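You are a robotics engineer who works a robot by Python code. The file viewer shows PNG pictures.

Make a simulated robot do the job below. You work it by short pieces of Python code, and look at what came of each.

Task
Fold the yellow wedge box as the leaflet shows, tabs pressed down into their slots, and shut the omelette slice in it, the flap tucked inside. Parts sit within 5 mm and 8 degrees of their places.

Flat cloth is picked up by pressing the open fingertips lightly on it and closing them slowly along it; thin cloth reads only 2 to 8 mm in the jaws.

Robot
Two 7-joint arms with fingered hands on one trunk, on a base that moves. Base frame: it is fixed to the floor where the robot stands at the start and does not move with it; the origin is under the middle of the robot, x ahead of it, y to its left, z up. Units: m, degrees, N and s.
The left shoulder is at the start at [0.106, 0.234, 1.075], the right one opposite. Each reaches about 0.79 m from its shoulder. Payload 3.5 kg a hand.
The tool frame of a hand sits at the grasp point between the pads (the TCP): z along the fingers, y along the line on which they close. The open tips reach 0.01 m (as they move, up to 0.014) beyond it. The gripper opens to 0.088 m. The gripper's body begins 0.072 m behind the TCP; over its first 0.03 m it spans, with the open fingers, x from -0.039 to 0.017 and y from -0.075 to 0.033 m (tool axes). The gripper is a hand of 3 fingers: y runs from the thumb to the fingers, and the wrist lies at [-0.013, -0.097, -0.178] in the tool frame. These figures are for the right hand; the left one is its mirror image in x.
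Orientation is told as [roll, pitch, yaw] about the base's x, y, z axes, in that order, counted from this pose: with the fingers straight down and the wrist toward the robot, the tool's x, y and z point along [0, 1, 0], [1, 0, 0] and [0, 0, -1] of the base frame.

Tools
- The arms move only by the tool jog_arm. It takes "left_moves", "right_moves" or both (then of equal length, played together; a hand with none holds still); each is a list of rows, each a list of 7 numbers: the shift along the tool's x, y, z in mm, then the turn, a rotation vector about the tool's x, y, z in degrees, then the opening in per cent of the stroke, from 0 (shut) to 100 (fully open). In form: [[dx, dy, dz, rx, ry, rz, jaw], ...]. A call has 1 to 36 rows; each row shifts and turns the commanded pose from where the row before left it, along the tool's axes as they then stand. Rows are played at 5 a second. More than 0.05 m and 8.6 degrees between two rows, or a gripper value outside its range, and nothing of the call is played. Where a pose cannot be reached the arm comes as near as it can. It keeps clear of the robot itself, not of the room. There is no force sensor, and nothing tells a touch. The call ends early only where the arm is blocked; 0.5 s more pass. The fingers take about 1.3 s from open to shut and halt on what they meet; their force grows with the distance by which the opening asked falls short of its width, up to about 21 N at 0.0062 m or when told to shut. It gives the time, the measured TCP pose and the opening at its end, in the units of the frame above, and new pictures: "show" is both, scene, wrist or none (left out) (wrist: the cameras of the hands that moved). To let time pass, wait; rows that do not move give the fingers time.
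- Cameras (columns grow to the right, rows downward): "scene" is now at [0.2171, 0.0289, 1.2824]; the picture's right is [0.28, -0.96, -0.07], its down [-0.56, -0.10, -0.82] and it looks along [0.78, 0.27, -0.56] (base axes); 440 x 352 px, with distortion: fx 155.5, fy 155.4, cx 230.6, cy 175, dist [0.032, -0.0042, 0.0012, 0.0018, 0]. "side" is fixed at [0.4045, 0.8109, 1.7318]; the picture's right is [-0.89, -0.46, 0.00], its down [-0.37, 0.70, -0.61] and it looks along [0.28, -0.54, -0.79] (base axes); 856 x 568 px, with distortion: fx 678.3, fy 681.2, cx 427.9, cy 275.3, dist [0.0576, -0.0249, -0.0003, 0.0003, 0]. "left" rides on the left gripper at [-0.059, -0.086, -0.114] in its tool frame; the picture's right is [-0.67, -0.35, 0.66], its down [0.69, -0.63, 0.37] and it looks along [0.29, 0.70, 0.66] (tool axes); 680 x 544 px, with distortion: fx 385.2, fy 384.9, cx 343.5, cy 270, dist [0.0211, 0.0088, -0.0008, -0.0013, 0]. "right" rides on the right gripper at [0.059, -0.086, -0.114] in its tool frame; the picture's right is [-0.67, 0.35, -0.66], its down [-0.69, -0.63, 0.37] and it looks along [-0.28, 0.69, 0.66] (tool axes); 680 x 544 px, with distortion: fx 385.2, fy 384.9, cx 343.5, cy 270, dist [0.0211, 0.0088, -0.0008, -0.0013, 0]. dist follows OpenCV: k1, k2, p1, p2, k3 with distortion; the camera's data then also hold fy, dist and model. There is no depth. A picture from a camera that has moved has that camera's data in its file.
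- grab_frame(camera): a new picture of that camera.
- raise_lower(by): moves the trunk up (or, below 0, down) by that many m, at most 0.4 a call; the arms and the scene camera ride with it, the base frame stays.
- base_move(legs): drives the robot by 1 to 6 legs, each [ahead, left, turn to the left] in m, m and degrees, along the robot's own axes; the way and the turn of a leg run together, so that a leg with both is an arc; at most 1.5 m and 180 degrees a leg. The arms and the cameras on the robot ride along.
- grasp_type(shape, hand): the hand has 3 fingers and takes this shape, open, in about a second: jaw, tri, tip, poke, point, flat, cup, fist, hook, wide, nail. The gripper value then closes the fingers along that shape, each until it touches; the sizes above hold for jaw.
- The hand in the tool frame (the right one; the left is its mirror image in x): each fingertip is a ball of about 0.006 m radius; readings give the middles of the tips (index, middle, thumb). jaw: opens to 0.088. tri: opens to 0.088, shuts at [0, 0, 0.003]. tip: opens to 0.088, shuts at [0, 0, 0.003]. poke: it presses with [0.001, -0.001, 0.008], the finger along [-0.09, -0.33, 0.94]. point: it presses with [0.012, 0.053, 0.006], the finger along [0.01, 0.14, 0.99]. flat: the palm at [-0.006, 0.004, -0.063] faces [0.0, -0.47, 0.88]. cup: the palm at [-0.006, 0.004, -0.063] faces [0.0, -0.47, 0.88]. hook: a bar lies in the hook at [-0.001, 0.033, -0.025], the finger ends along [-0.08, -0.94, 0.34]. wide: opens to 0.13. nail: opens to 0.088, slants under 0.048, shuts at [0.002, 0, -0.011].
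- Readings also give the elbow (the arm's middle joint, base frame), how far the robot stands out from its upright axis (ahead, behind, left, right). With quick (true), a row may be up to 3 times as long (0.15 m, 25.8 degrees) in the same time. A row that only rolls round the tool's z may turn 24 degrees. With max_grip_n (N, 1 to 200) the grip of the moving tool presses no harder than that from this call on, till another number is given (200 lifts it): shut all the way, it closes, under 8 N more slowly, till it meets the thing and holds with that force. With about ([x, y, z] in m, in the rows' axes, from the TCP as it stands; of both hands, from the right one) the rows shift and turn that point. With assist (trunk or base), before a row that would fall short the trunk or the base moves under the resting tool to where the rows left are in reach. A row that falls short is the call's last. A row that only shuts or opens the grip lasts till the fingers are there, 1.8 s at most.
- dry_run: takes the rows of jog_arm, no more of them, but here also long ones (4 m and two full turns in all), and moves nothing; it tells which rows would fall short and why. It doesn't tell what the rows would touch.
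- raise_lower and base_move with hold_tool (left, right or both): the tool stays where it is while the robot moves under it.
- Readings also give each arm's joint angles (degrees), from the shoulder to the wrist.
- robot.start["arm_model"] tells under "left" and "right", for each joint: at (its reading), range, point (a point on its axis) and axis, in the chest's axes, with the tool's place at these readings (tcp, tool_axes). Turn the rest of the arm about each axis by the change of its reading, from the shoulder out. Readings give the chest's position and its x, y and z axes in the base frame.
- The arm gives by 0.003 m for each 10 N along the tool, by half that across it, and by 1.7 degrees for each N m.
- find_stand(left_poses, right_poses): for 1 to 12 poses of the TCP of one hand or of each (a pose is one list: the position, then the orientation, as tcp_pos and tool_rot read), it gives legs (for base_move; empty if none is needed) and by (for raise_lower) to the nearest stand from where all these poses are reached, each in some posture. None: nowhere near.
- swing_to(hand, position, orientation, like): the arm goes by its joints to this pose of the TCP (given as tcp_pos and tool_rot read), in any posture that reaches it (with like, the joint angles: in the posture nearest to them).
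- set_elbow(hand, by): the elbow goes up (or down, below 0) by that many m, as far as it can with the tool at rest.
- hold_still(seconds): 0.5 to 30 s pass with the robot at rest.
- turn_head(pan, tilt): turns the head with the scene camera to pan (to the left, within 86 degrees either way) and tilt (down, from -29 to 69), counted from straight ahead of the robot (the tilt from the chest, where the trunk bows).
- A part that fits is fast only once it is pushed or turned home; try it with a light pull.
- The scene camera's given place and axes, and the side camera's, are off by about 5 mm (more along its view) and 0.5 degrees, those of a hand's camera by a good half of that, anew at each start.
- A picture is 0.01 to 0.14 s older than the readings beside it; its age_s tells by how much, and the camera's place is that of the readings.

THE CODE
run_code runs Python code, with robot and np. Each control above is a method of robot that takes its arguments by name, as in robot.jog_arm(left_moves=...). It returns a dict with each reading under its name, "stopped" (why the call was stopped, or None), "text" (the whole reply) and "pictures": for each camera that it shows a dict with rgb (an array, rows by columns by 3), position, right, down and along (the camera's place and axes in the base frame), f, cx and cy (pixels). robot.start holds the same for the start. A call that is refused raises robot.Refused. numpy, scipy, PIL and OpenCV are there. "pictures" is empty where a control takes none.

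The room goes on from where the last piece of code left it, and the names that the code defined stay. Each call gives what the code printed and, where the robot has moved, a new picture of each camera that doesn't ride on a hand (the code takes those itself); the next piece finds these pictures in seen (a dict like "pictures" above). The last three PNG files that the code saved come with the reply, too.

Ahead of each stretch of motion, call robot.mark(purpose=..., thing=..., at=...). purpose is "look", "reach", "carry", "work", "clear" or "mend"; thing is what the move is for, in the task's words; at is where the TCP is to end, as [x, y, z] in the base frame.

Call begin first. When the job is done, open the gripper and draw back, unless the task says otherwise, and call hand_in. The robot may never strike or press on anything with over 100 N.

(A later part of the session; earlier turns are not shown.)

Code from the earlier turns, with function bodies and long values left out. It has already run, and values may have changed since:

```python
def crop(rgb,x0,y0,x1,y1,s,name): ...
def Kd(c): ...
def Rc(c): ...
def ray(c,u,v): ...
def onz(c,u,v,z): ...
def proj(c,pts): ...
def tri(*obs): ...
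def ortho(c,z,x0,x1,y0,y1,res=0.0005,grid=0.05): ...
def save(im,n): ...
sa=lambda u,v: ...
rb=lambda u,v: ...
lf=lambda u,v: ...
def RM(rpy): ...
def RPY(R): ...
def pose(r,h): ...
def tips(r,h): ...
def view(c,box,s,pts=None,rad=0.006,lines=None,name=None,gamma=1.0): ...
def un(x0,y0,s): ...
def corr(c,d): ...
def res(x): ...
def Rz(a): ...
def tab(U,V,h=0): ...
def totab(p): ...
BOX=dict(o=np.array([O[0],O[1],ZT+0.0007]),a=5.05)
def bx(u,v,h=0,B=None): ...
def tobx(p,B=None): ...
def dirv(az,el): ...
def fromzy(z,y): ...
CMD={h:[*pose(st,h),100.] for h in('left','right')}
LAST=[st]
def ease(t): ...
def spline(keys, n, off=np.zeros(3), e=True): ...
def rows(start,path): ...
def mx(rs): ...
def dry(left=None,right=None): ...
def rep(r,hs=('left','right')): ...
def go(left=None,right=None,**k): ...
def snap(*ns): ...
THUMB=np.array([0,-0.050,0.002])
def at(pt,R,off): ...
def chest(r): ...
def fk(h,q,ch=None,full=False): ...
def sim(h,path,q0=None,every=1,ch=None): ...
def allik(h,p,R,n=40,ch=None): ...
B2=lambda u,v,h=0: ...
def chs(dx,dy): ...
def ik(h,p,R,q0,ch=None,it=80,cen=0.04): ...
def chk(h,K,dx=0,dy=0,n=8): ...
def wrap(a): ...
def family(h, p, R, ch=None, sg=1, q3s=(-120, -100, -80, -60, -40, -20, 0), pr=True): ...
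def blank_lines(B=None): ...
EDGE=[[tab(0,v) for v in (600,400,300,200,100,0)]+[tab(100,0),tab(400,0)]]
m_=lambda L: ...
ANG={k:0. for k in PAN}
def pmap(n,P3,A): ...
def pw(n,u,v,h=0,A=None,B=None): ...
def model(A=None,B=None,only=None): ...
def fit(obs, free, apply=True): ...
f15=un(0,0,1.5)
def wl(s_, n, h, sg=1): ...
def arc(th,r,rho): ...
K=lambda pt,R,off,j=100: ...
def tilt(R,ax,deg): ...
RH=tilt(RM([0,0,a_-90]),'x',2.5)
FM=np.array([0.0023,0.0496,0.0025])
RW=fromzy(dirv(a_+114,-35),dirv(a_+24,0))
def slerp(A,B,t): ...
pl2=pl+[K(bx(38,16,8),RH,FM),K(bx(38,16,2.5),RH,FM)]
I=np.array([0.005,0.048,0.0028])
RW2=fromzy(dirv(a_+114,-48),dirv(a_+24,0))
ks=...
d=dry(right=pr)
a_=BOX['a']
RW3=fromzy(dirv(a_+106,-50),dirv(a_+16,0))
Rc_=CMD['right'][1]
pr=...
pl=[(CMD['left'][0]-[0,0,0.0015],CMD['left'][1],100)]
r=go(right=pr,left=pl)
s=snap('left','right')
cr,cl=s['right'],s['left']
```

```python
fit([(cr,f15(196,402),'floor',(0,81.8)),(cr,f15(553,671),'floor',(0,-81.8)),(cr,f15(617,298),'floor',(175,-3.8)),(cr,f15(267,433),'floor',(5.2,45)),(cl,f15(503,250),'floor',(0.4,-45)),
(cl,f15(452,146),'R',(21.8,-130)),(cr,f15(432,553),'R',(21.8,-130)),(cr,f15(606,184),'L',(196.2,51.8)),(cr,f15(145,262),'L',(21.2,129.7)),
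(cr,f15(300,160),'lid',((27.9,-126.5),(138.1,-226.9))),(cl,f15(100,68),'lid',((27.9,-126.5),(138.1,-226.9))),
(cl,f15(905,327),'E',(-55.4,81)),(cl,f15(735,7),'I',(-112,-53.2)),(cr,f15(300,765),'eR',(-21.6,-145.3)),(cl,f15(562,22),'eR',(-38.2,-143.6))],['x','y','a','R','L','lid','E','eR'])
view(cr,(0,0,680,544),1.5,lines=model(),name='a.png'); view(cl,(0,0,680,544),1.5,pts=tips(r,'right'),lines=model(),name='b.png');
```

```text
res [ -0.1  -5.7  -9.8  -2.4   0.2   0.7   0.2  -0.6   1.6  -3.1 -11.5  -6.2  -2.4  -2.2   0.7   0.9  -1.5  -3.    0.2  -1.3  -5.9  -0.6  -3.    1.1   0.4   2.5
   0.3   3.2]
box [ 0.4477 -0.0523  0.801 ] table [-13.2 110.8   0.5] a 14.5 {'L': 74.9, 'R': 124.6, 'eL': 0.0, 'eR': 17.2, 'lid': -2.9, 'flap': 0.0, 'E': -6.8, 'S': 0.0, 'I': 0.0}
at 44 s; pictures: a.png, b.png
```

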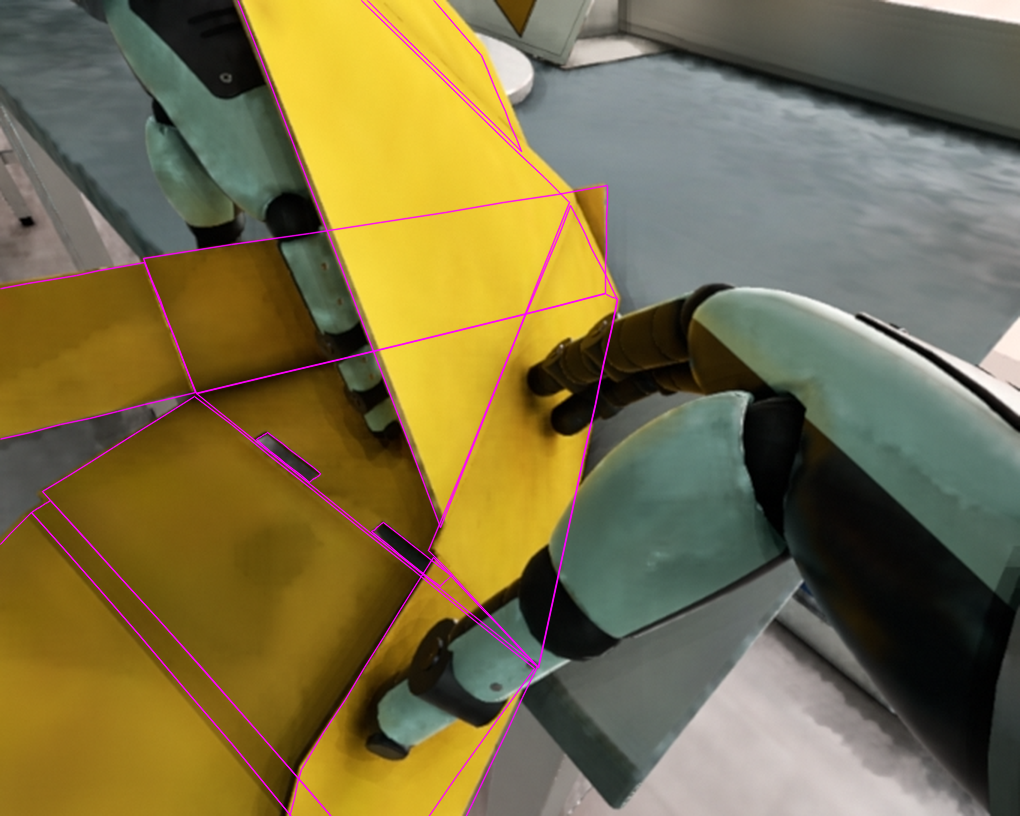

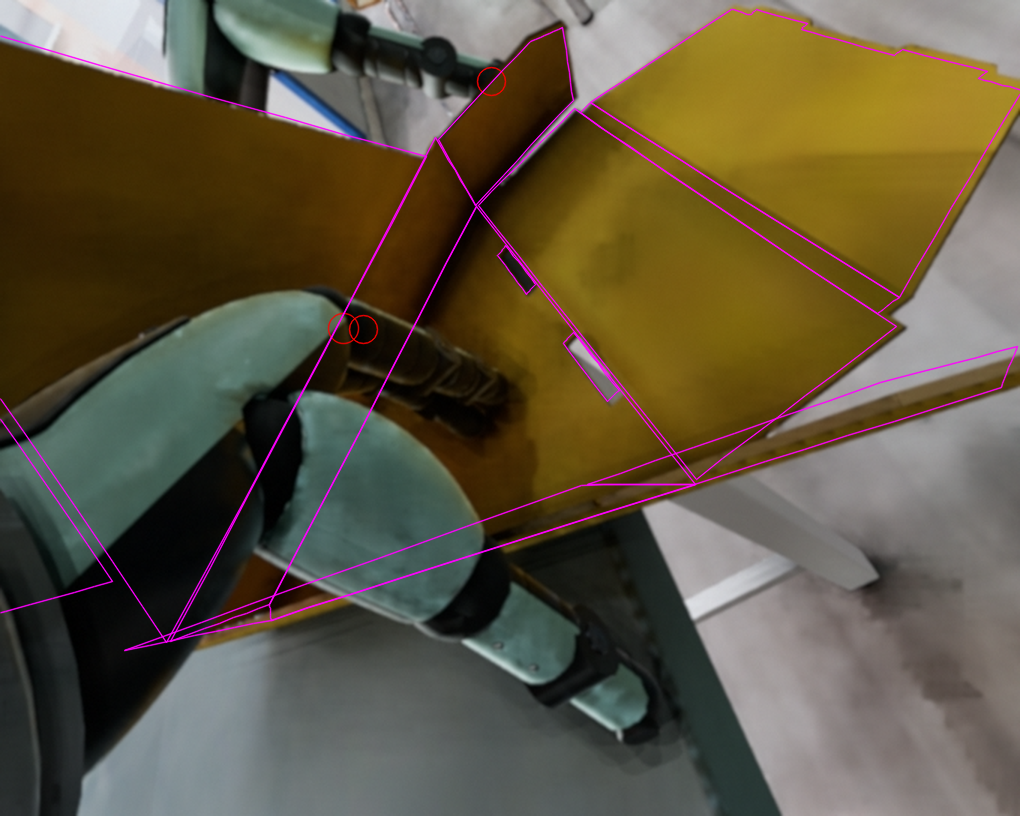

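```python
a_=BOX['a']
RW4=fromzy(dirv(a_+124,-52),dirv(a_+34,0))
pr=spline([CMD['right'],K(wl(68,*arc(139,41,5),-1),RW4,I)],6,I)
robot.mark(purpose='work',thing='right side wall of the wedge box',at=[float(v) for v in pr[-1][0]])
r=go(right=pr); s1=snap('left','right')
A=dict(ANG,R=133,eR=0,E=0,L=68)
view(s1['right'],(0,0,680,544),1.5,lines=model(A),name='a.png'); view(s1['left'],(0,0,680,544),1.5,lines=model(A),name='b.png');
```

```text
t 45.8 stopped None
left tcp [0.4648 0.0177 0.8119] rot [0.4, 1.4, -75.5] err mm [-0.8 -0.3  5.2] deg [-1.  -0.7 -0.2] open 0.0866
   tips tool [[-5.1, 48.8, 1.8], [9.0, 49.2, 3.1], [-0.1, -49.4, 1.6]] box [[29.0, 14.8, 7.9], [43.1, 14.4, 6.7], [34.1, 112.9, 10.5]]
   q [127.9, 33.7, -137.1, 88.7, 9.4, 20.8, 91.3] elbow [0.293, 0.2473, 1.1967]
right tcp [ 0.4786 -0.1065  0.8333] rot [38.2, -0.6, 48.1] err mm [2.  0.7 2.5] deg [ 0.6 -0.2 -0.4] open 0.0856
   tips tool [[4.2, 42.8, 4.9], [-10.0, 50.2, 2.7], [0.0, -50.3, 0.8]] box [[48.5, -31.3, 31.5], [61.6, -37.6, 24.5], [-25.9, -87.6, 31.1]]
   q [62.3, 44.6, -35.1, 76.5, 127.5, -82.8, 15.4] elbow [0.242, -0.3836, 0.9395]
at 46 s; pictures: scene, side, a.png, b.png
```

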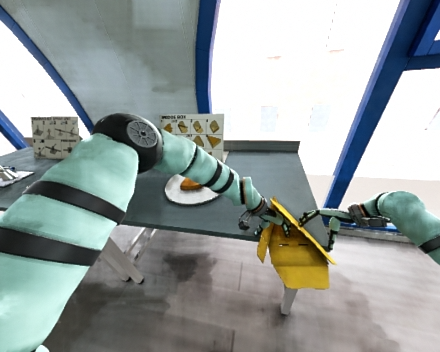

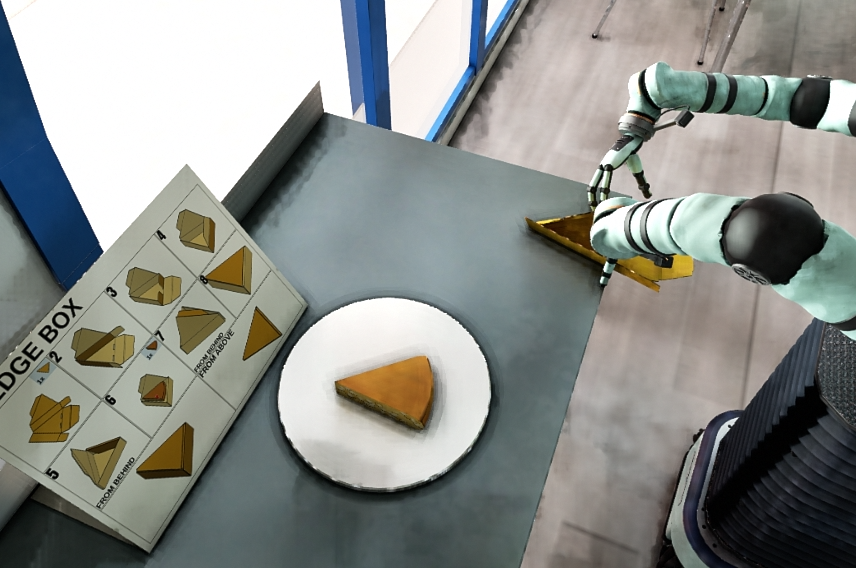

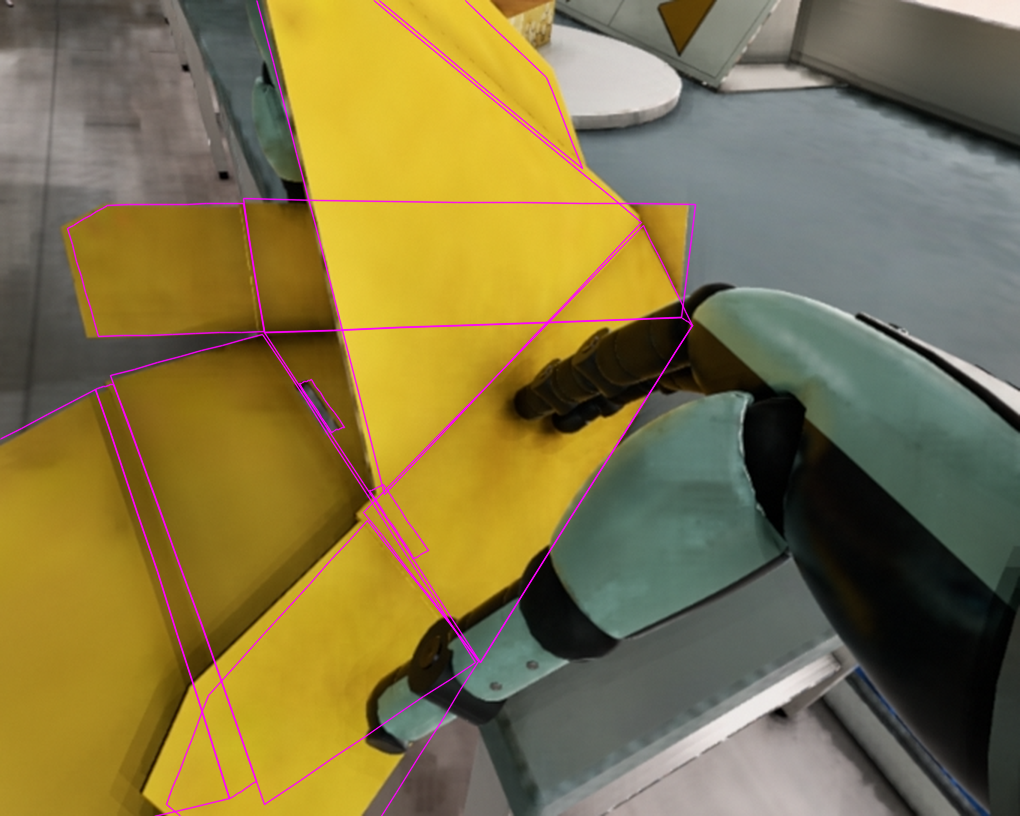

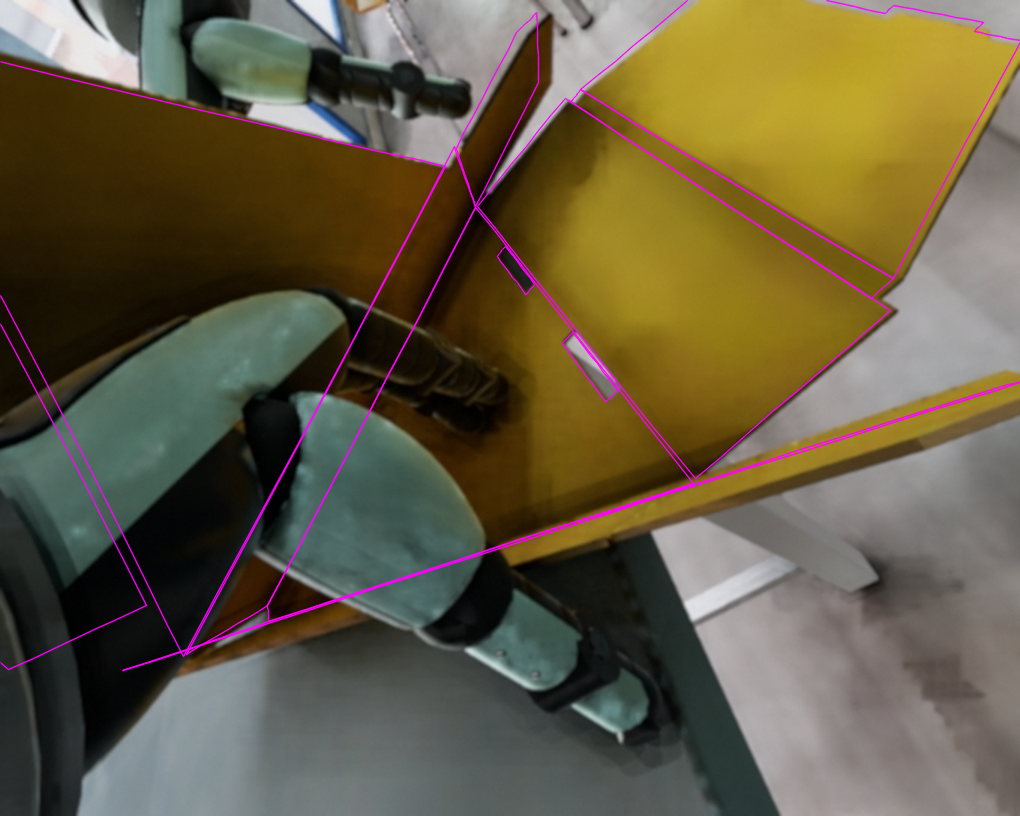

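```python
def ear(e,r,rho,h,sg=-1):
    d=dirv(204-e,0); n=dirv(294-e,0); q=np.array([0,-81.8,0])+r*d+rho*n
    return bx(q[0],q[1]*(-sg),h)
I=np.array([0.005,0.0485,0.002])
RE0=fromzy(dirv(a_+124,-62),dirv(a_+34,0))
pr=spline([CMD['right'],K(wl(58,-2,44,-1),RW4,I),K(wl(20,24,38,-1),slerp(RW4,RE0,0.5),I),K(wl(-30,22,22,-1),RE0,I),K(ear(0,44,17,17),RE0,I)],11,I)
robot.mark(purpose='reach',thing='right ear of the wedge box',at=[float(v) for v in pr[-1][0]])
r=go(right=pr); s=snap('left','right'); cr,cl=s['right'],s['left']
ANG.update(R=88,eR=0,E=0,L=88,lid=0)
view(cr,(0,0,680,544),1.5,lines=model(),name='a.png'); view(cl,(0,0,680,544),1.5,lines=model(),name='b.png');
```

```text
t 49.2 stopped None
left tcp [0.4646 0.0177 0.8117] rot [0.5, 1.7, -75.4] err mm [-1.  -0.3  5. ] deg [-0.6 -0.7 -0.1] open 0.0878
   tips tool [[-5.1, 48.8, 1.8], [8.6, 51.0, 2.8], [-0.1, -49.4, 1.6]] box [[28.9, 14.8, 7.4], [42.6, 12.7, 6.5], [33.8, 113.0, 10.6]]
   q [128.0, 33.5, -137.3, 88.6, 9.5, 20.8, 91.5] elbow [0.2944, 0.2443, 1.1959]
right tcp [ 0.4174 -0.2123  0.817 ] rot [28.1, 0.0, 48.8] err mm [ 1.1 -0.2 -0.4] deg [0.1 0.1 0.3] open 0.087
   tips tool [[4.7, 48.5, 2.6], [-7.9, 49.8, 3.1], [0.0, -50.3, 0.8]] box [[-32.4, -115.5, 15.9], [-25.2, -123.8, 9.5], [-111.3, -175.2, 15.3]]
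   q [45.8, 61.6, -27.1, 95.7, 126.3, -80.6, 10.0] elbow [0.1642, -0.473, 0.9474]
at 49 s; pictures: scene, side, a.png, b.png
```

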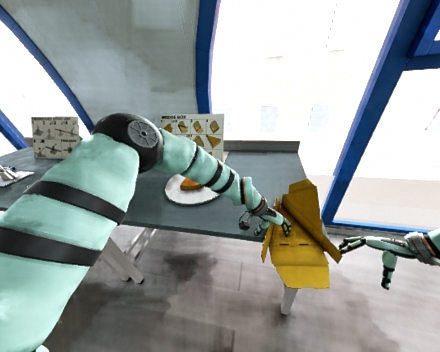

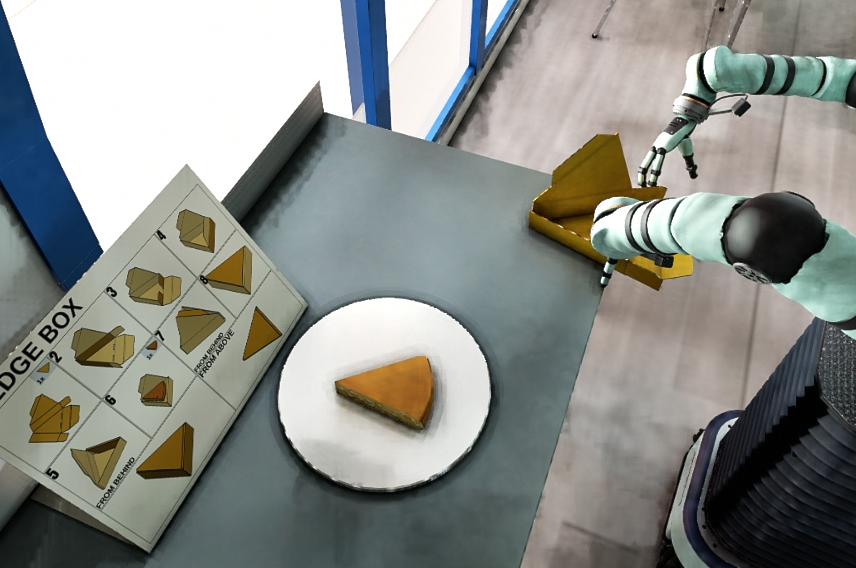

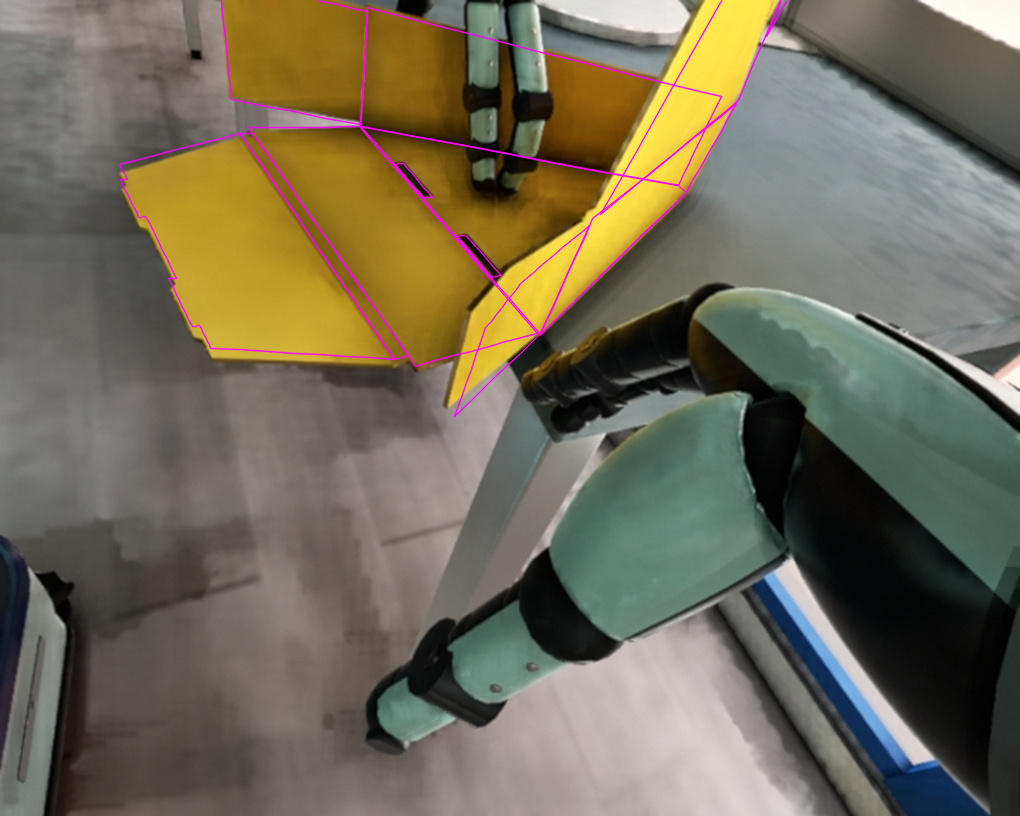

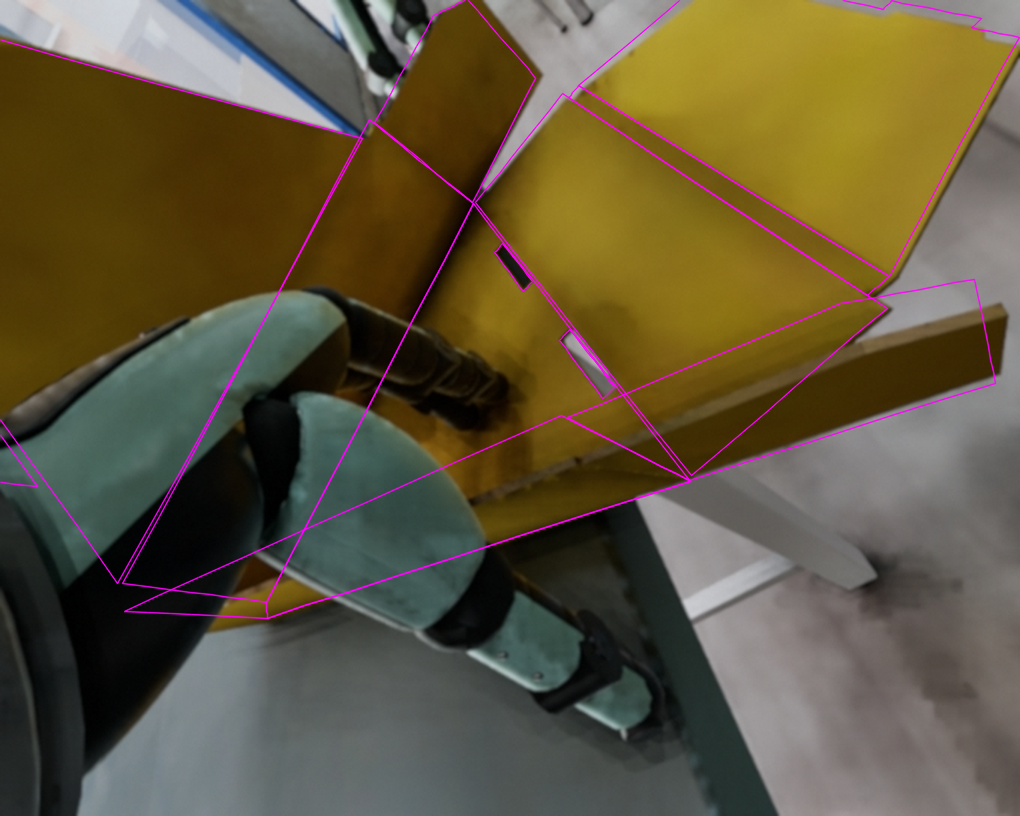

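```python
fit([(cr,f15(361,126),'floor',(0,81.8)),(cr,f15(540,333),'floor',(0,-81.8)),(cr,f15(687,189),'floor',(175,-3.8)),(cl,f15(474,203),'floor',(0,-81.8)),(cl,f15(690,480),'floor',(0,81.8)),
(cl,f15(371,121),'R',(21.8,-130)),(cr,f15(585,215),'R',(21.8,-130)),(cl,f15(578,459),'L',(21.2,129.7)),(cr,f15(366,9),'L',(21.2,129.7)),
(cr,f15(660,75),'lid',((27.9,-126.5),(138.1,-226.9))),(cl,f15(100,66),'lid',((27.9,-126.5),(138.1,-226.9))),
(cr,f15(121,170),'I',(-112,53.2)),(cr,f15(211,356),'I',(-112,-53.2)),(cr,f15(447,405),'eR',(-54.3,-106.6)),(cl,f15(542,75),'eR',(-54.3,-106.6)),(cl,f15(1000,373),'eL',(-54.3,106.6)),(cl,f15(1003,304),'eL',(-38.2,143.6))],['x','y','a','R','L','lid','E','eR','eL'])
a_=BOX['a']
RV=lambda az,pitch=0:tilt(RM([0,0,a_+az]),'x',-pitch)
RE1=fromzy(dirv(a_+110,-70),dirv(a_+20,0))
ks=[CMD['right'],K(ear(8,44,7,19),RE0,I),K(ear(26,44,7,23),RE0,I),K(ear(52,42,7,29),RE1,I),K(ear(88,41,7.5,31),RV(8),I),K(ear(120,40,8,31),RV(-14),I),K(ear(152,40,8,31),RV(-32),I)]
pr=spline(ks,18,I); d=dry(right=pr)
for p,R,j in pr: print(tobx(p+R@I).round(0),tobx(p+R@THUMB).round(0),tobx(p+R@[0.059,-0.086,-0.114]).round(0))
p,R=pose(LAST[-1],'left'); print('left cam',tobx(p+R@[-0.059,-0.086,-0.114]))
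```

```text
res [-2.  -0.7 -0.4 -0.2 -2.3  0.8 -0.7  0.7  2.8 -0.   0.1 -0.7  0.6 -0.6 -2.3 -0.4 -1.2 -4.4 -0.1 -0.3 -1.3  0.9  0.5 -0.7 -1.7  2.1 -0.3  1.7 -1.3 -0.3 -0.
  0.8]
box [ 0.4472 -0.0518  0.801 ] table [-13.7 111.3   0.5] a 14.9 {'L': 78.8, 'R': 90.4, 'eL': 1.4, 'eR': 4.1, 'lid': 1.0, 'flap': 0.0, 'E': -1.6, 'S': 0.0, 'I': 0.0}
{'right_moves': (18, (np.float64(18.1), np.float64(6.2)))}
every row is in reach
right fingertips at the last pose, as now bent (base frame): [[0.477, -0.091, 0.831], [0.474, -0.104, 0.831], [0.381, -0.066, 0.833]]
[ -39. -105.   18.] [-118. -163.   16.] [-147. -185.  146.]
[-44. -88.  23.] [-124. -146.   20.] [-152. -168.  151.]
[-43. -81.  25.] [-126. -134.   23.] [-157. -151.  154.]
[-42. -75.  27.] [-128. -123.   26.] [-163. -133.  156.]
[-41. -71.  29.] [-130. -112.   27.] [-168. -114.  157.]
[-39. -65.  29.] [-131. -101.   28.] [-172.  -92.  157.]
[-36. -59.  30.] [-130.  -90.   30.] [-172.  -68.  156.]
[-31. -54.  31.] [-127.  -80.   31.] [-170.  -44.  154.]
[-26. -50.  31.] [-123.  -70.   31.] [-167.  -21.  149.]
[-22. -46.  31.] [-119.  -58.   31.] [-160.   -2.  147.]
[-16. -43.  31.] [-115.  -45.   31.] [-148.   15.  147.]
[-10. -41.  31.] [-108.  -33.   31.] [-136.   31.  147.]
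[ -4. -41.  31.] [-101.  -23.   31.] [-123.   43.  147.]
[  1. -42.  31.] [-94. -15.  31.] [-109.   52.  147.]
[  6. -43.  31.] [-86.  -9.  31.] [-96.  60. 147.]
[ 11. -44.  31.] [-79.  -4.  31.] [-84.  65. 147.]
[ 15. -45.  31.] [-73.   0.  31.] [-74.  69. 147.]
[ 18. -45.  31.] [-68.   3.  31.] [-67.  72. 147.]
left cam [-24.8258 145.6201 126.6821]
at 49 s; pictures: scene, side
```

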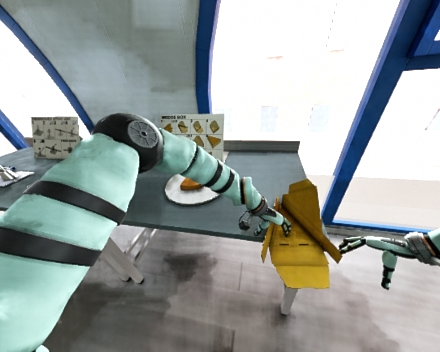

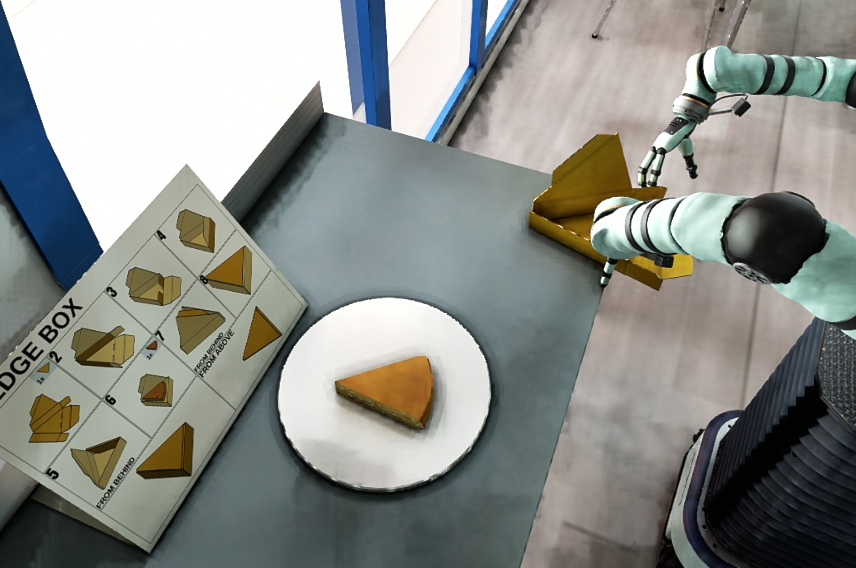

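```python
pr=spline(ks[:4],7,I)
robot.mark(purpose='work',thing='right ear of the wedge box',at=[float(v) for v in ks[-1][0]])
r=go(right=pr); s=snap('left','right'); cr,cl=s['right'],s['left']; ANG['eR']=52
view(cr,(0,0,680,544),1.5,lines=model(),name='a.png'); view(cl,(200,0,680,330),2,lines=model(),name='b.png');
```

```text
t 51.1 stopped None
left tcp [0.4647 0.0174 0.8118] rot [0.5, 1.5, -75.3] err mm [-0.9 -0.6  5.1] deg [-0.8 -0.7  0. ] open 0.0878
   tips tool [[-5.1, 48.8, 1.8], [8.6, 51.0, 2.8], [-0.1, -49.4, 1.6]] box [[29.5, 13.7, 7.7], [43.2, 11.4, 6.7], [34.8, 111.8, 10.5]]
   q [128.0, 33.5, -137.2, 88.5, 9.5, 20.9, 91.5] elbow [0.2944, 0.2443, 1.1959]
right tcp [ 0.3899 -0.1604  0.831 ] rot [20.2, -0.2, 35.0] err mm [ 0.8 -0.1  0.8] deg [ 0.3 -0.   0.1] open 0.0877
   tips tool [[4.8, 49.9, 2.1], [-7.9, 49.8, 3.1], [0.0, -50.3, 0.8]] box [[-38.3, -68.1, 29.9], [-34.4, -79.0, 24.5], [-130.7, -107.2, 29.1]]
   q [44.5, 65.3, -30.6, 118.6, 96.4, -67.8, 41.4] elbow [0.1505, -0.4835, 0.9533]
at 51 s; pictures: scene, side, a.png, b.png
```

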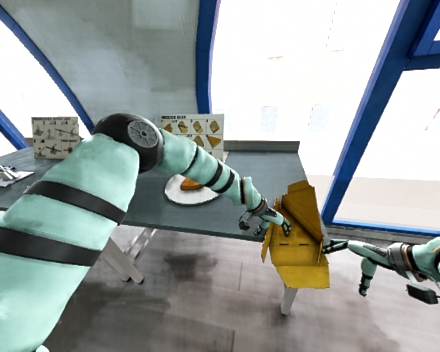

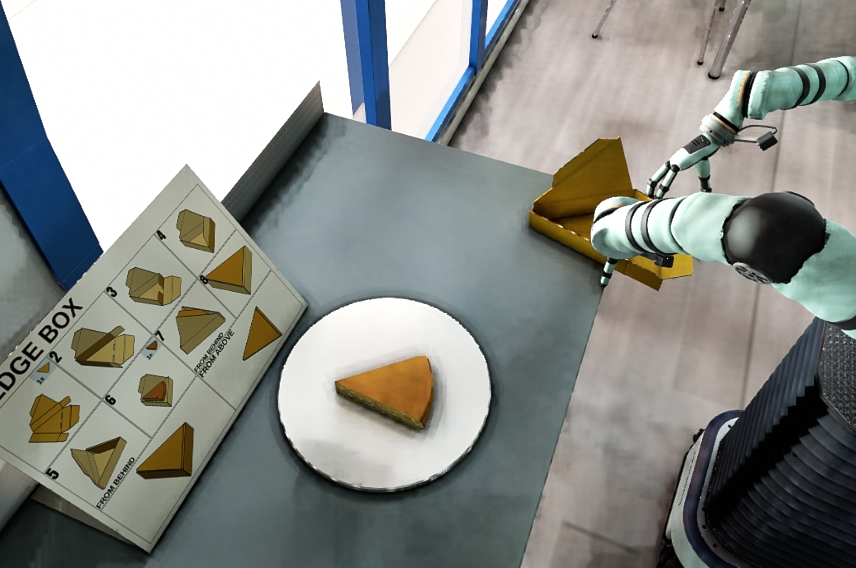

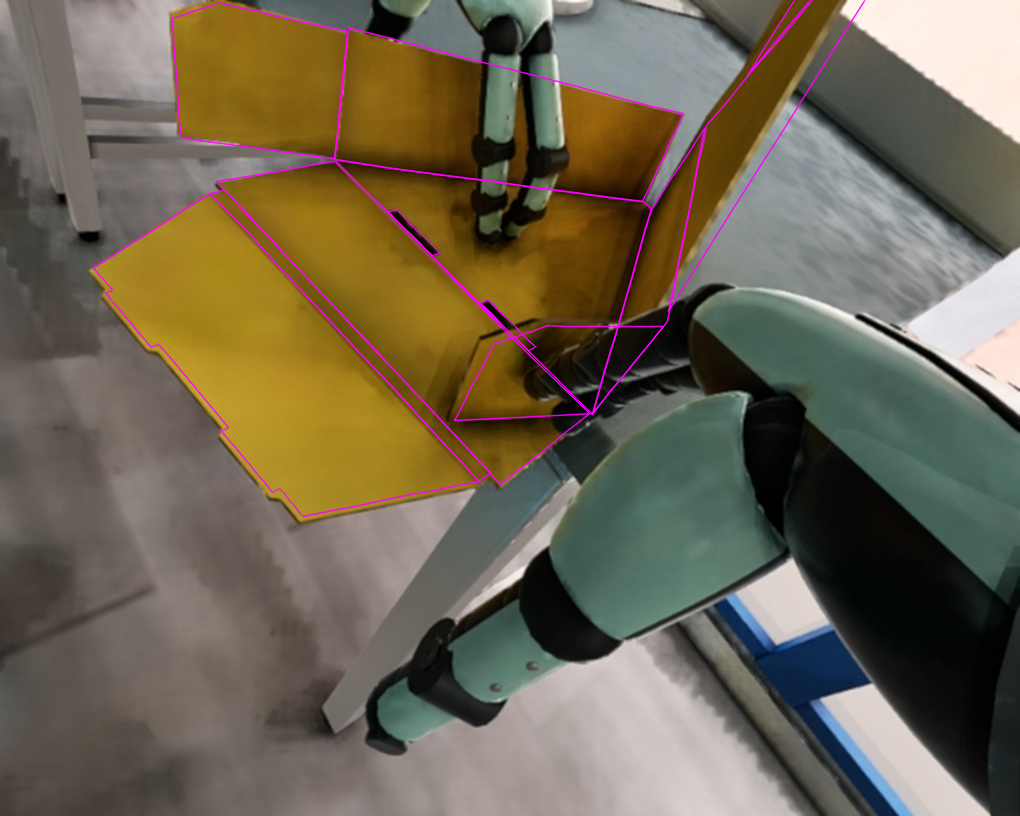

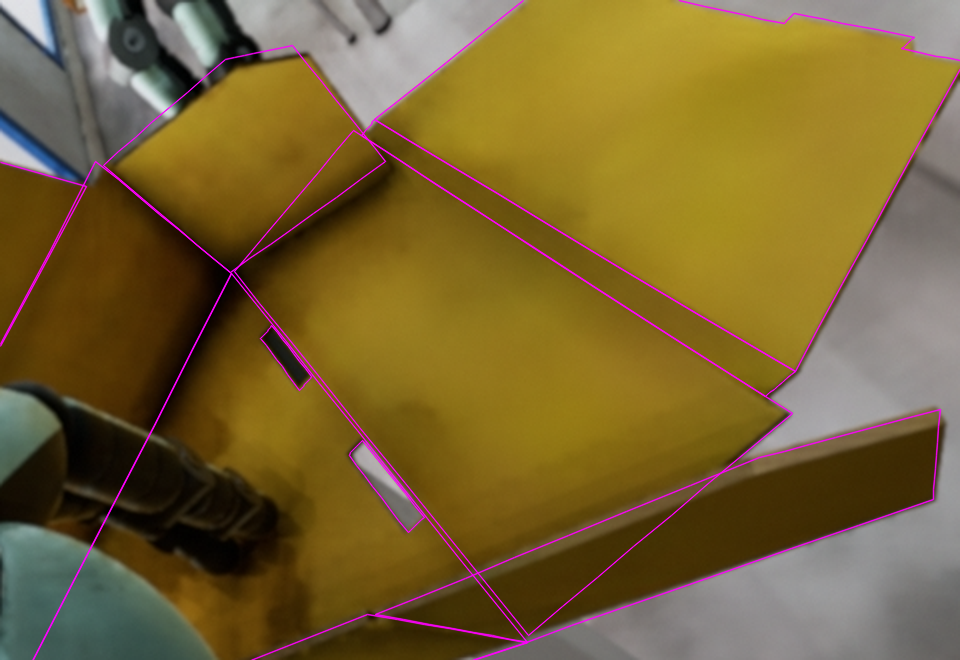

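```python
pr=spline([CMD['right']]+ks[4:],12,I)
robot.mark(purpose='work',thing='right ear of the wedge box',at=[float(v) for v in ks[-1][0]])
r=go(right=pr); s=snap('left','right'); cr,cl=s['right'],s['left']; ANG['eR']=152
view(cr,(0,0,680,544),1.5,lines=model(),name='a.png'); view(cl,(0,0,680,544),1.5,lines=model(),name='b.png');
```

```text
t 53.9 stopped None
left tcp [0.4646 0.0173 0.8117] rot [0.5, 1.5, -75.3] err mm [-1.  -0.7  5. ] deg [-0.8 -0.7  0. ] open 0.0878
   tips tool [[-5.1, 48.8, 1.8], [8.6, 51.0, 2.8], [-0.1, -49.4, 1.6]] box [[29.3, 13.6, 7.6], [43.0, 11.4, 6.6], [34.7, 111.7, 10.4]]
   q [128.1, 33.4, -137.3, 88.6, 9.5, 20.8, 91.6] elbow [0.296, 0.2444, 1.1921]
right tcp [ 0.4284 -0.0816  0.8366] rot [0.0, -0.1, -17.4] err mm [-0.4 -0.1  2.6] deg [-0.  -0.1 -0.3] open 0.0865
   tips tool [[4.4, 49.0, 3.5], [-9.5, 50.6, 3.5], [0.0, -50.3, 0.8]] box [[17.9, -46.4, 32.2], [11.9, -59.0, 32.2], [-68.3, 2.9, 34.7]]
   q [74.8, 40.0, -58.5, 115.4, 86.2, -134.9, 144.0] elbow [0.2795, -0.343, 0.9702]
at 54 s; pictures: scene, side, a.png, b.png
```

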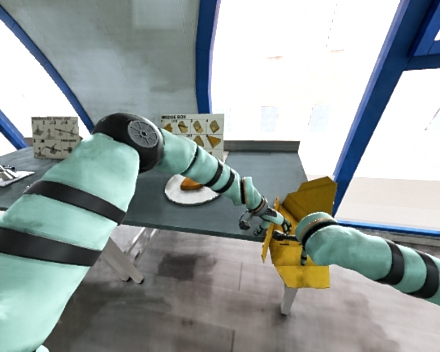

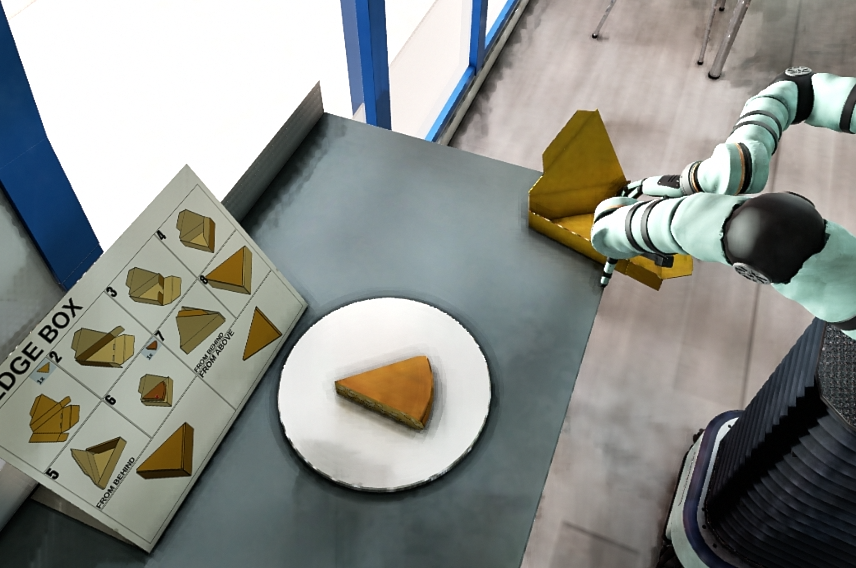

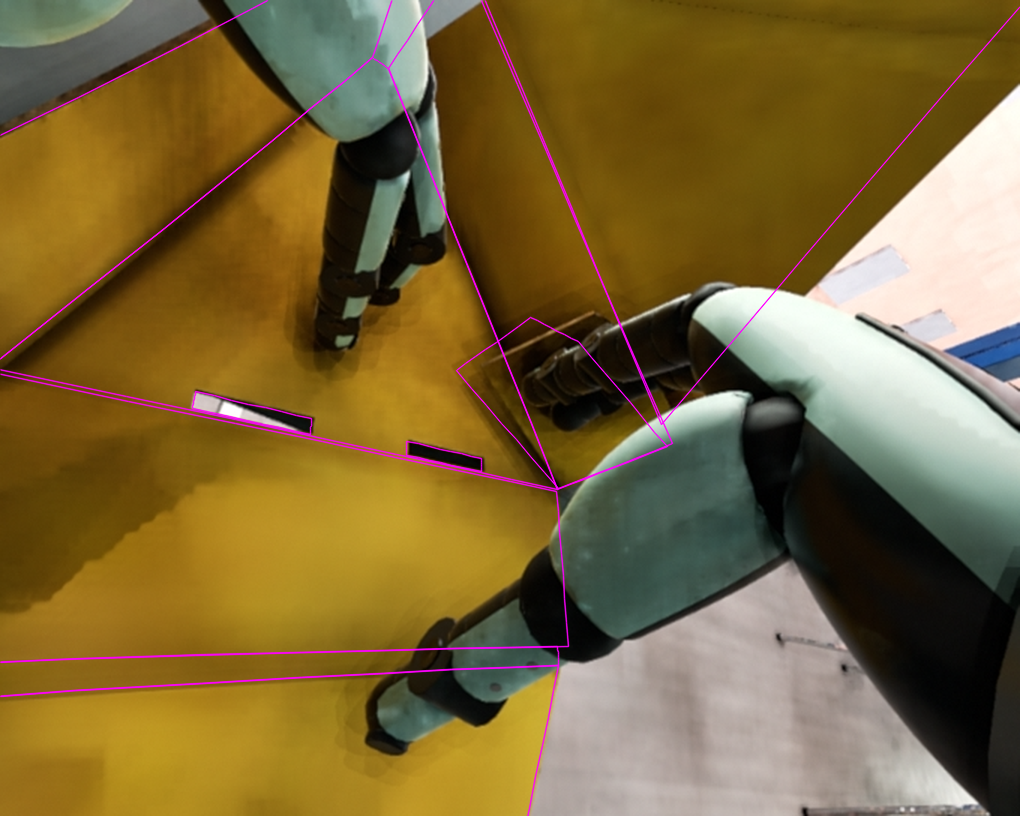

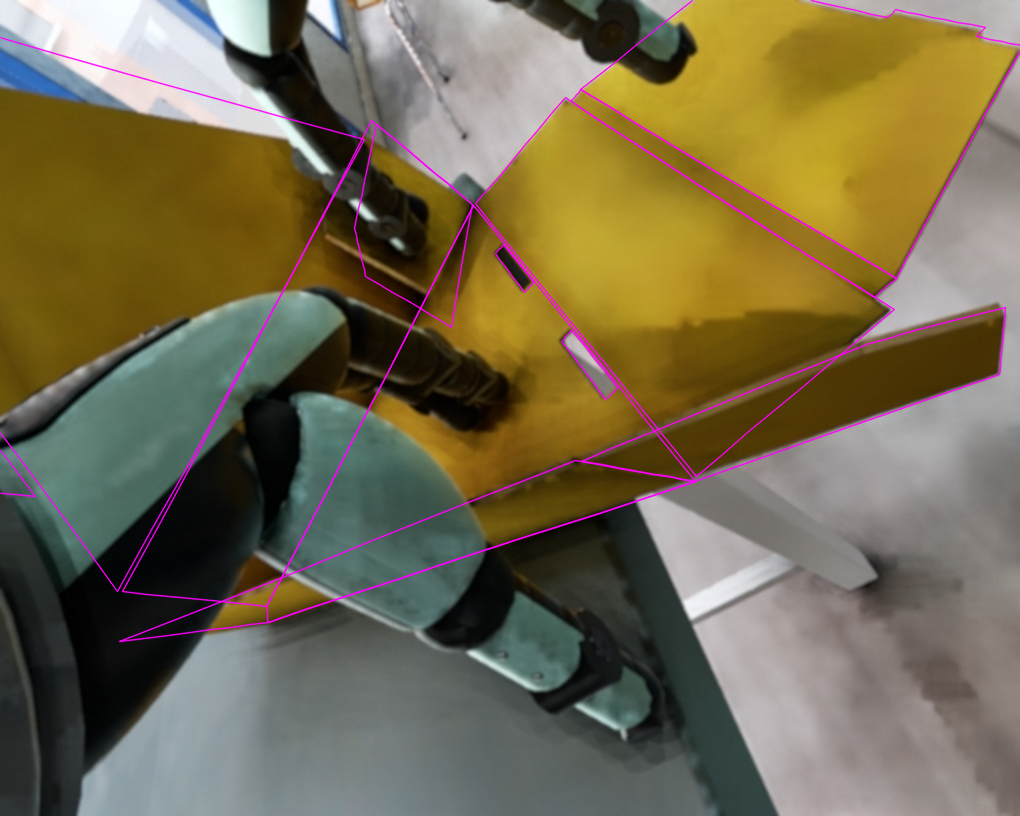

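```python
fit([(cr,f15(597,314),'eR',(-38.2,-143.6)),(cr,f15(482,365),'eR',(-54.3,-106.6)),(cl,f15(327,235),'eR',(-38.2,-143.6)),(cr,f15(920,180),'lid',((27.9,-126.5),(138.1,-226.9))),(cl,f15(100,104),'lid',((27.9,-126.5),(138.1,-226.9)))],['R','eR'],apply=False)
FR=np.array([-0.002,0.0497,0.003])
pr=spline([CMD['right'],K(ear(118,42,8,33),RV(-14),I),K(bx(-32,-30,40),RV(5),I),K(bx(-50,20,62),RV(30),I)],10,I)
robot.mark(purpose='clear',thing='right ear of the wedge box',at=[float(v) for v in pr[-1][0]])
p0=CMD['left']; up=np.array([0,0,0.011]); P2=K(bx(94,0,1.5),RH,FM)
pl=[p0]*5+[(p0[0]+up*0.6,RH,100)]+spline([(p0[0]+up,RH,100),(P2[0]+up,RH,100)],5)+[(P2[0]+up*0.45,RH,100),P2]
d=dry(left=pl,right=pr)
if 'every row' in d['text']:
    r=go(right=pr,left=pl); s=snap('left','right'); cr,cl=s['right'],s['left']; ANG.update(eR=100,R=87)
    view(cr,(0,0,680,544),1.5,lines=model(),name='a.png'); view(cl,(0,0,680,544),1.5,lines=model(),name='b.png');
```

```text
res [-1.8  0.1  0.3  1.4 -1.3  0.3  1.4  2.2]
box [ 0.4472 -0.0518  0.801 ] table [-13.7 111.3   0.5] a 14.9 {'L': 78.8, 'R': 62.4, 'eL': 1.4, 'eR': 141.1, 'lid': 1.0, 'flap': 0.0, 'E': -1.6, 'S': 0.0, 'I': 0.0}
{'left_moves': (13, (np.float64(15.1), np.float64(0.0))), 'right_moves': (13, (np.float64(12.5), np.float64(8.1)))}
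every row is in reach
left fingertips at the last pose, as now bent (base frame): [[0.529, -0.028, 0.804], [0.543, -0.027, 0.803], [0.509, 0.069, 0.81]]
right fingertips at the last pose, as now bent (base frame): [[0.394, -0.044, 0.862], [0.406, -0.053, 0.862], [0.328, -0.118, 0.864]]
t 57.0 stopped None
left tcp [0.5229 0.0206 0.8116] rot [0.5, 1.8, -75.3] err mm [-0.4  1.   4.4] deg [-0.6 -0.7  0. ] open 0.0872
   tips tool [[-5.1, 48.8, 1.8], [8.3, 49.6, 3.6], [-0.1, -49.4, 1.6]] box [[86.5, 1.8, 7.2], [99.9, 1.0, 5.5], [91.9, 99.9, 10.6]]
   q [120.1, 30.9, -132.0, 69.4, -8.2, 34.6, 98.7] elbow [0.3103, 0.2421, 1.1534]
right tcp [ 0.3623 -0.0836  0.8651] rot [0.0, -0.1, 44.8] err mm [-0.6 -0.5  0.1] deg [ 0.1 -0.1 -0.1] open 0.0865
   tips tool [[5.4, 49.5, 2.5], [-8.7, 50.2, 3.7], [0.0, -50.3, 0.8]] box [[-50.0, 20.5, 61.7], [-42.4, 8.6, 60.5], [-133.8, -33.9, 63.2]]
   q [62.2, 54.5, -42.7, 130.3, 84.0, -91.2, 61.9] elbow [0.2251, -0.4246, 0.9677]
at 57 s; pictures: scene, side, a.png, b.png
```

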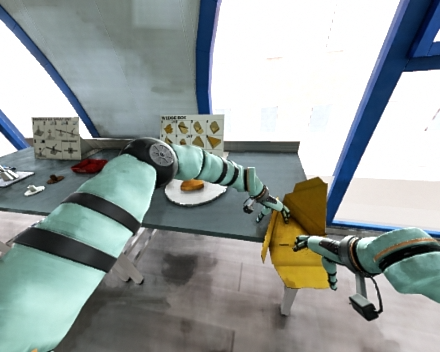

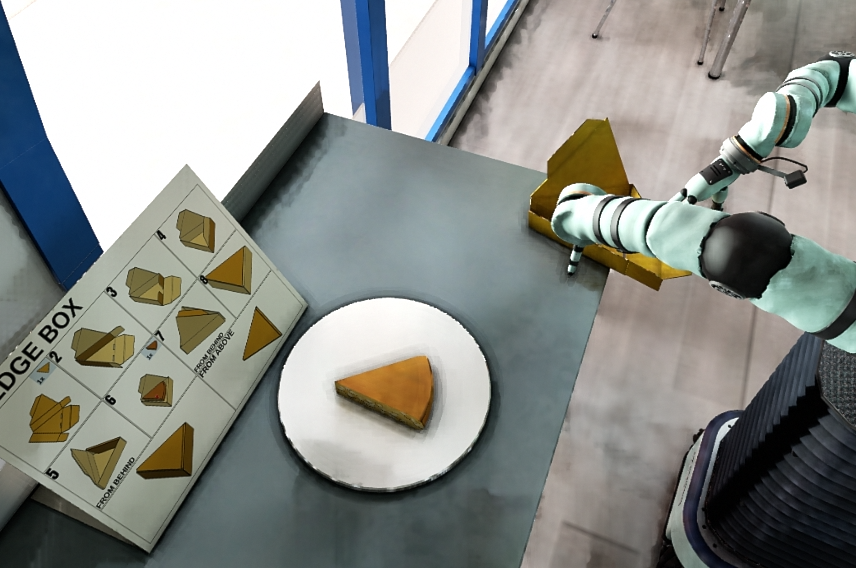

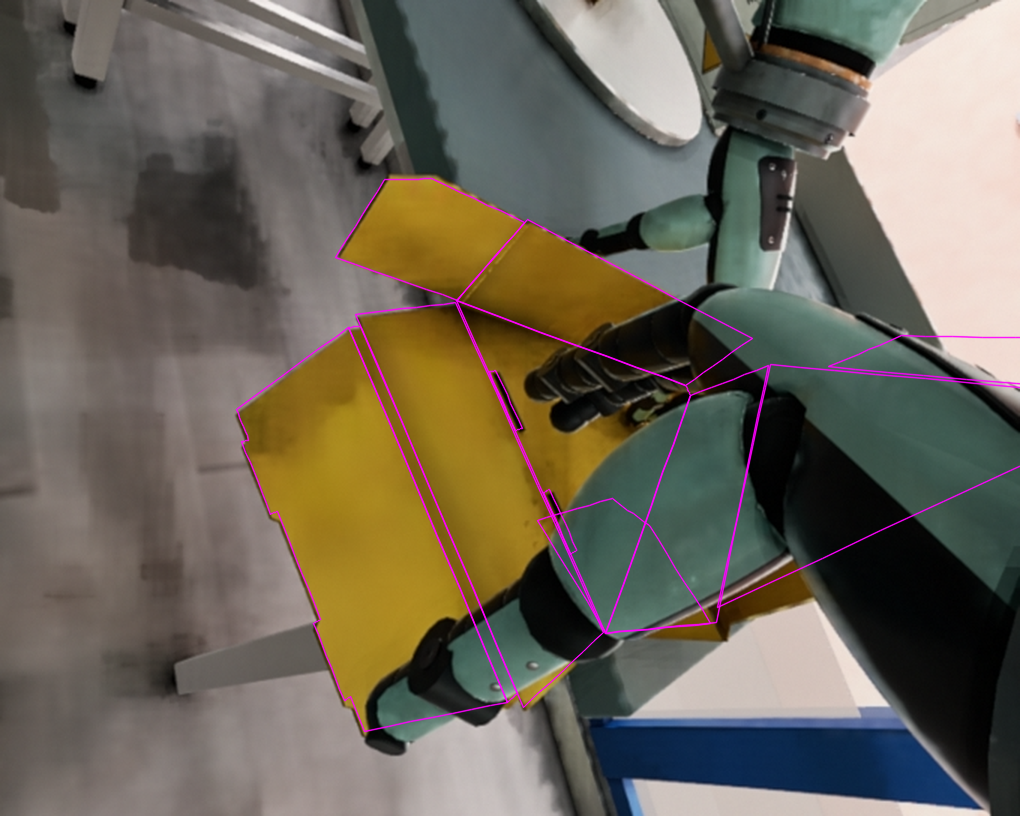

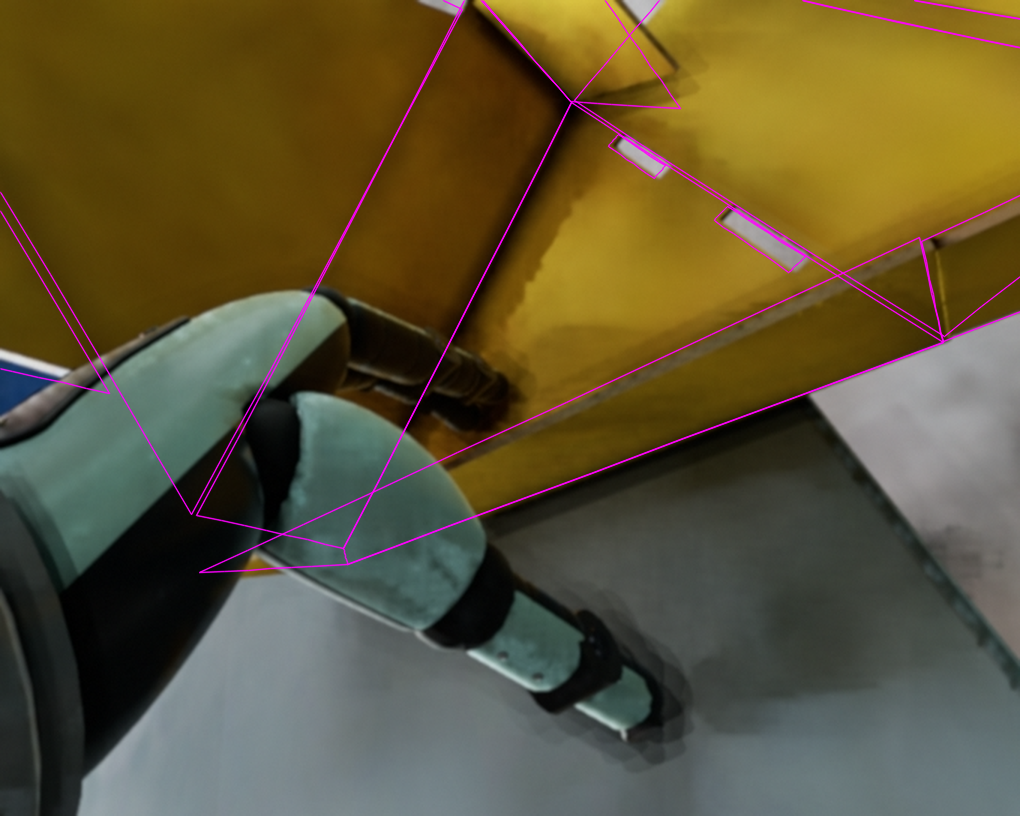

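```python
fs4=un(500,100,5)
view(s['side'],(500,100,720,300),5,lines=model(),name='c.png')
fit([(cr,f15(458,302),'floor',(0,81.8)),(cl,f15(573,102),'floor',(0,-81.8)),(cl,f15(944,340),'floor',(0,81.8)),(cr,f15(237,412),'I',(-112,53.2)),(cr,f15(364,733),'I',(-112,-53.2)),
(cr,f15(725,640),'R',(21.8,-130)),(cr,f15(808,598),'lid',((27.9,-126.5),(138.1,-226.9))),(cl,f15(10,351),'lid',((197.5,-54.5),(138.1,-226.9))),
(cl,f15(932,243),'L',(21.2,129.7)),(cr,f15(528,222),'L',(21.2,129.7)),(cl,f15(678,68),'eR',(-54.3,-106.6)),(cl,f15(620,2),'eR',((-54.3,-106.6),(-38.2,-143.6)))],['x','y','a','R','L','E','eR'])
view(s['side'],(500,100,720,300),5,lines=model(),name='c.png');
```

```text
Traceback (most recent call last):
  File "code39", line 3, in <module>
    view(s['side'],(500,100,720,300),5,lines=model(),name='c.png')
         ~^^^^^^^^
KeyError: 'side'
at 57 s; pictures: none, as the robot has not moved
```

```python
s.update(snap('side','scene'))
fit([(cr,f15(458,302),'floor',(0,81.8)),(cl,f15(573,102),'floor',(0,-81.8)),(cl,f15(944,340),'floor',(0,81.8)),(cr,f15(237,412),'I',(-112,53.2)),(cr,f15(364,733),'I',(-112,-53.2)),
(cr,f15(725,640),'R',(21.8,-130)),(cr,f15(808,598),'lid',((27.9,-126.5),(138.1,-226.9))),(cl,f15(10,351),'lid',((197.5,-54.5),(138.1,-226.9))),
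(cl,f15(932,243),'L',(21.2,129.7)),(cr,f15(528,222),'L',(21.2,129.7)),(cl,f15(678,68),'eR',(-54.3,-106.6)),(cl,f15(620,2),'eR',((-54.3,-106.6),(-38.2,-143.6)))],['x','y','a','R','L','E','eR'])
view(s['side'],(500,100,720,300),5,lines=model(),name='c.png');
```

```text
res [ -1.9  -0.6  -1.4  -0.2   0.4  -1.2  -1.3  -0.7   0.2   0.5   0.2  -2.3   2.3 -34.   -1.8   0.2  -2.1  -3.6  -1.8  -0.6  -0.2]
box [ 0.4469 -0.0522  0.801 ] table [-14.  111.    0.5] a 15.2 {'L': 76.8, 'R': 78.7, 'eL': 1.4, 'eR': 93.9, 'lid': 1.0, 'flap': 0.0, 'E': -1.5, 'S': 0.0, 'I': 0.0}
at 57 s; pictures: c.png
```

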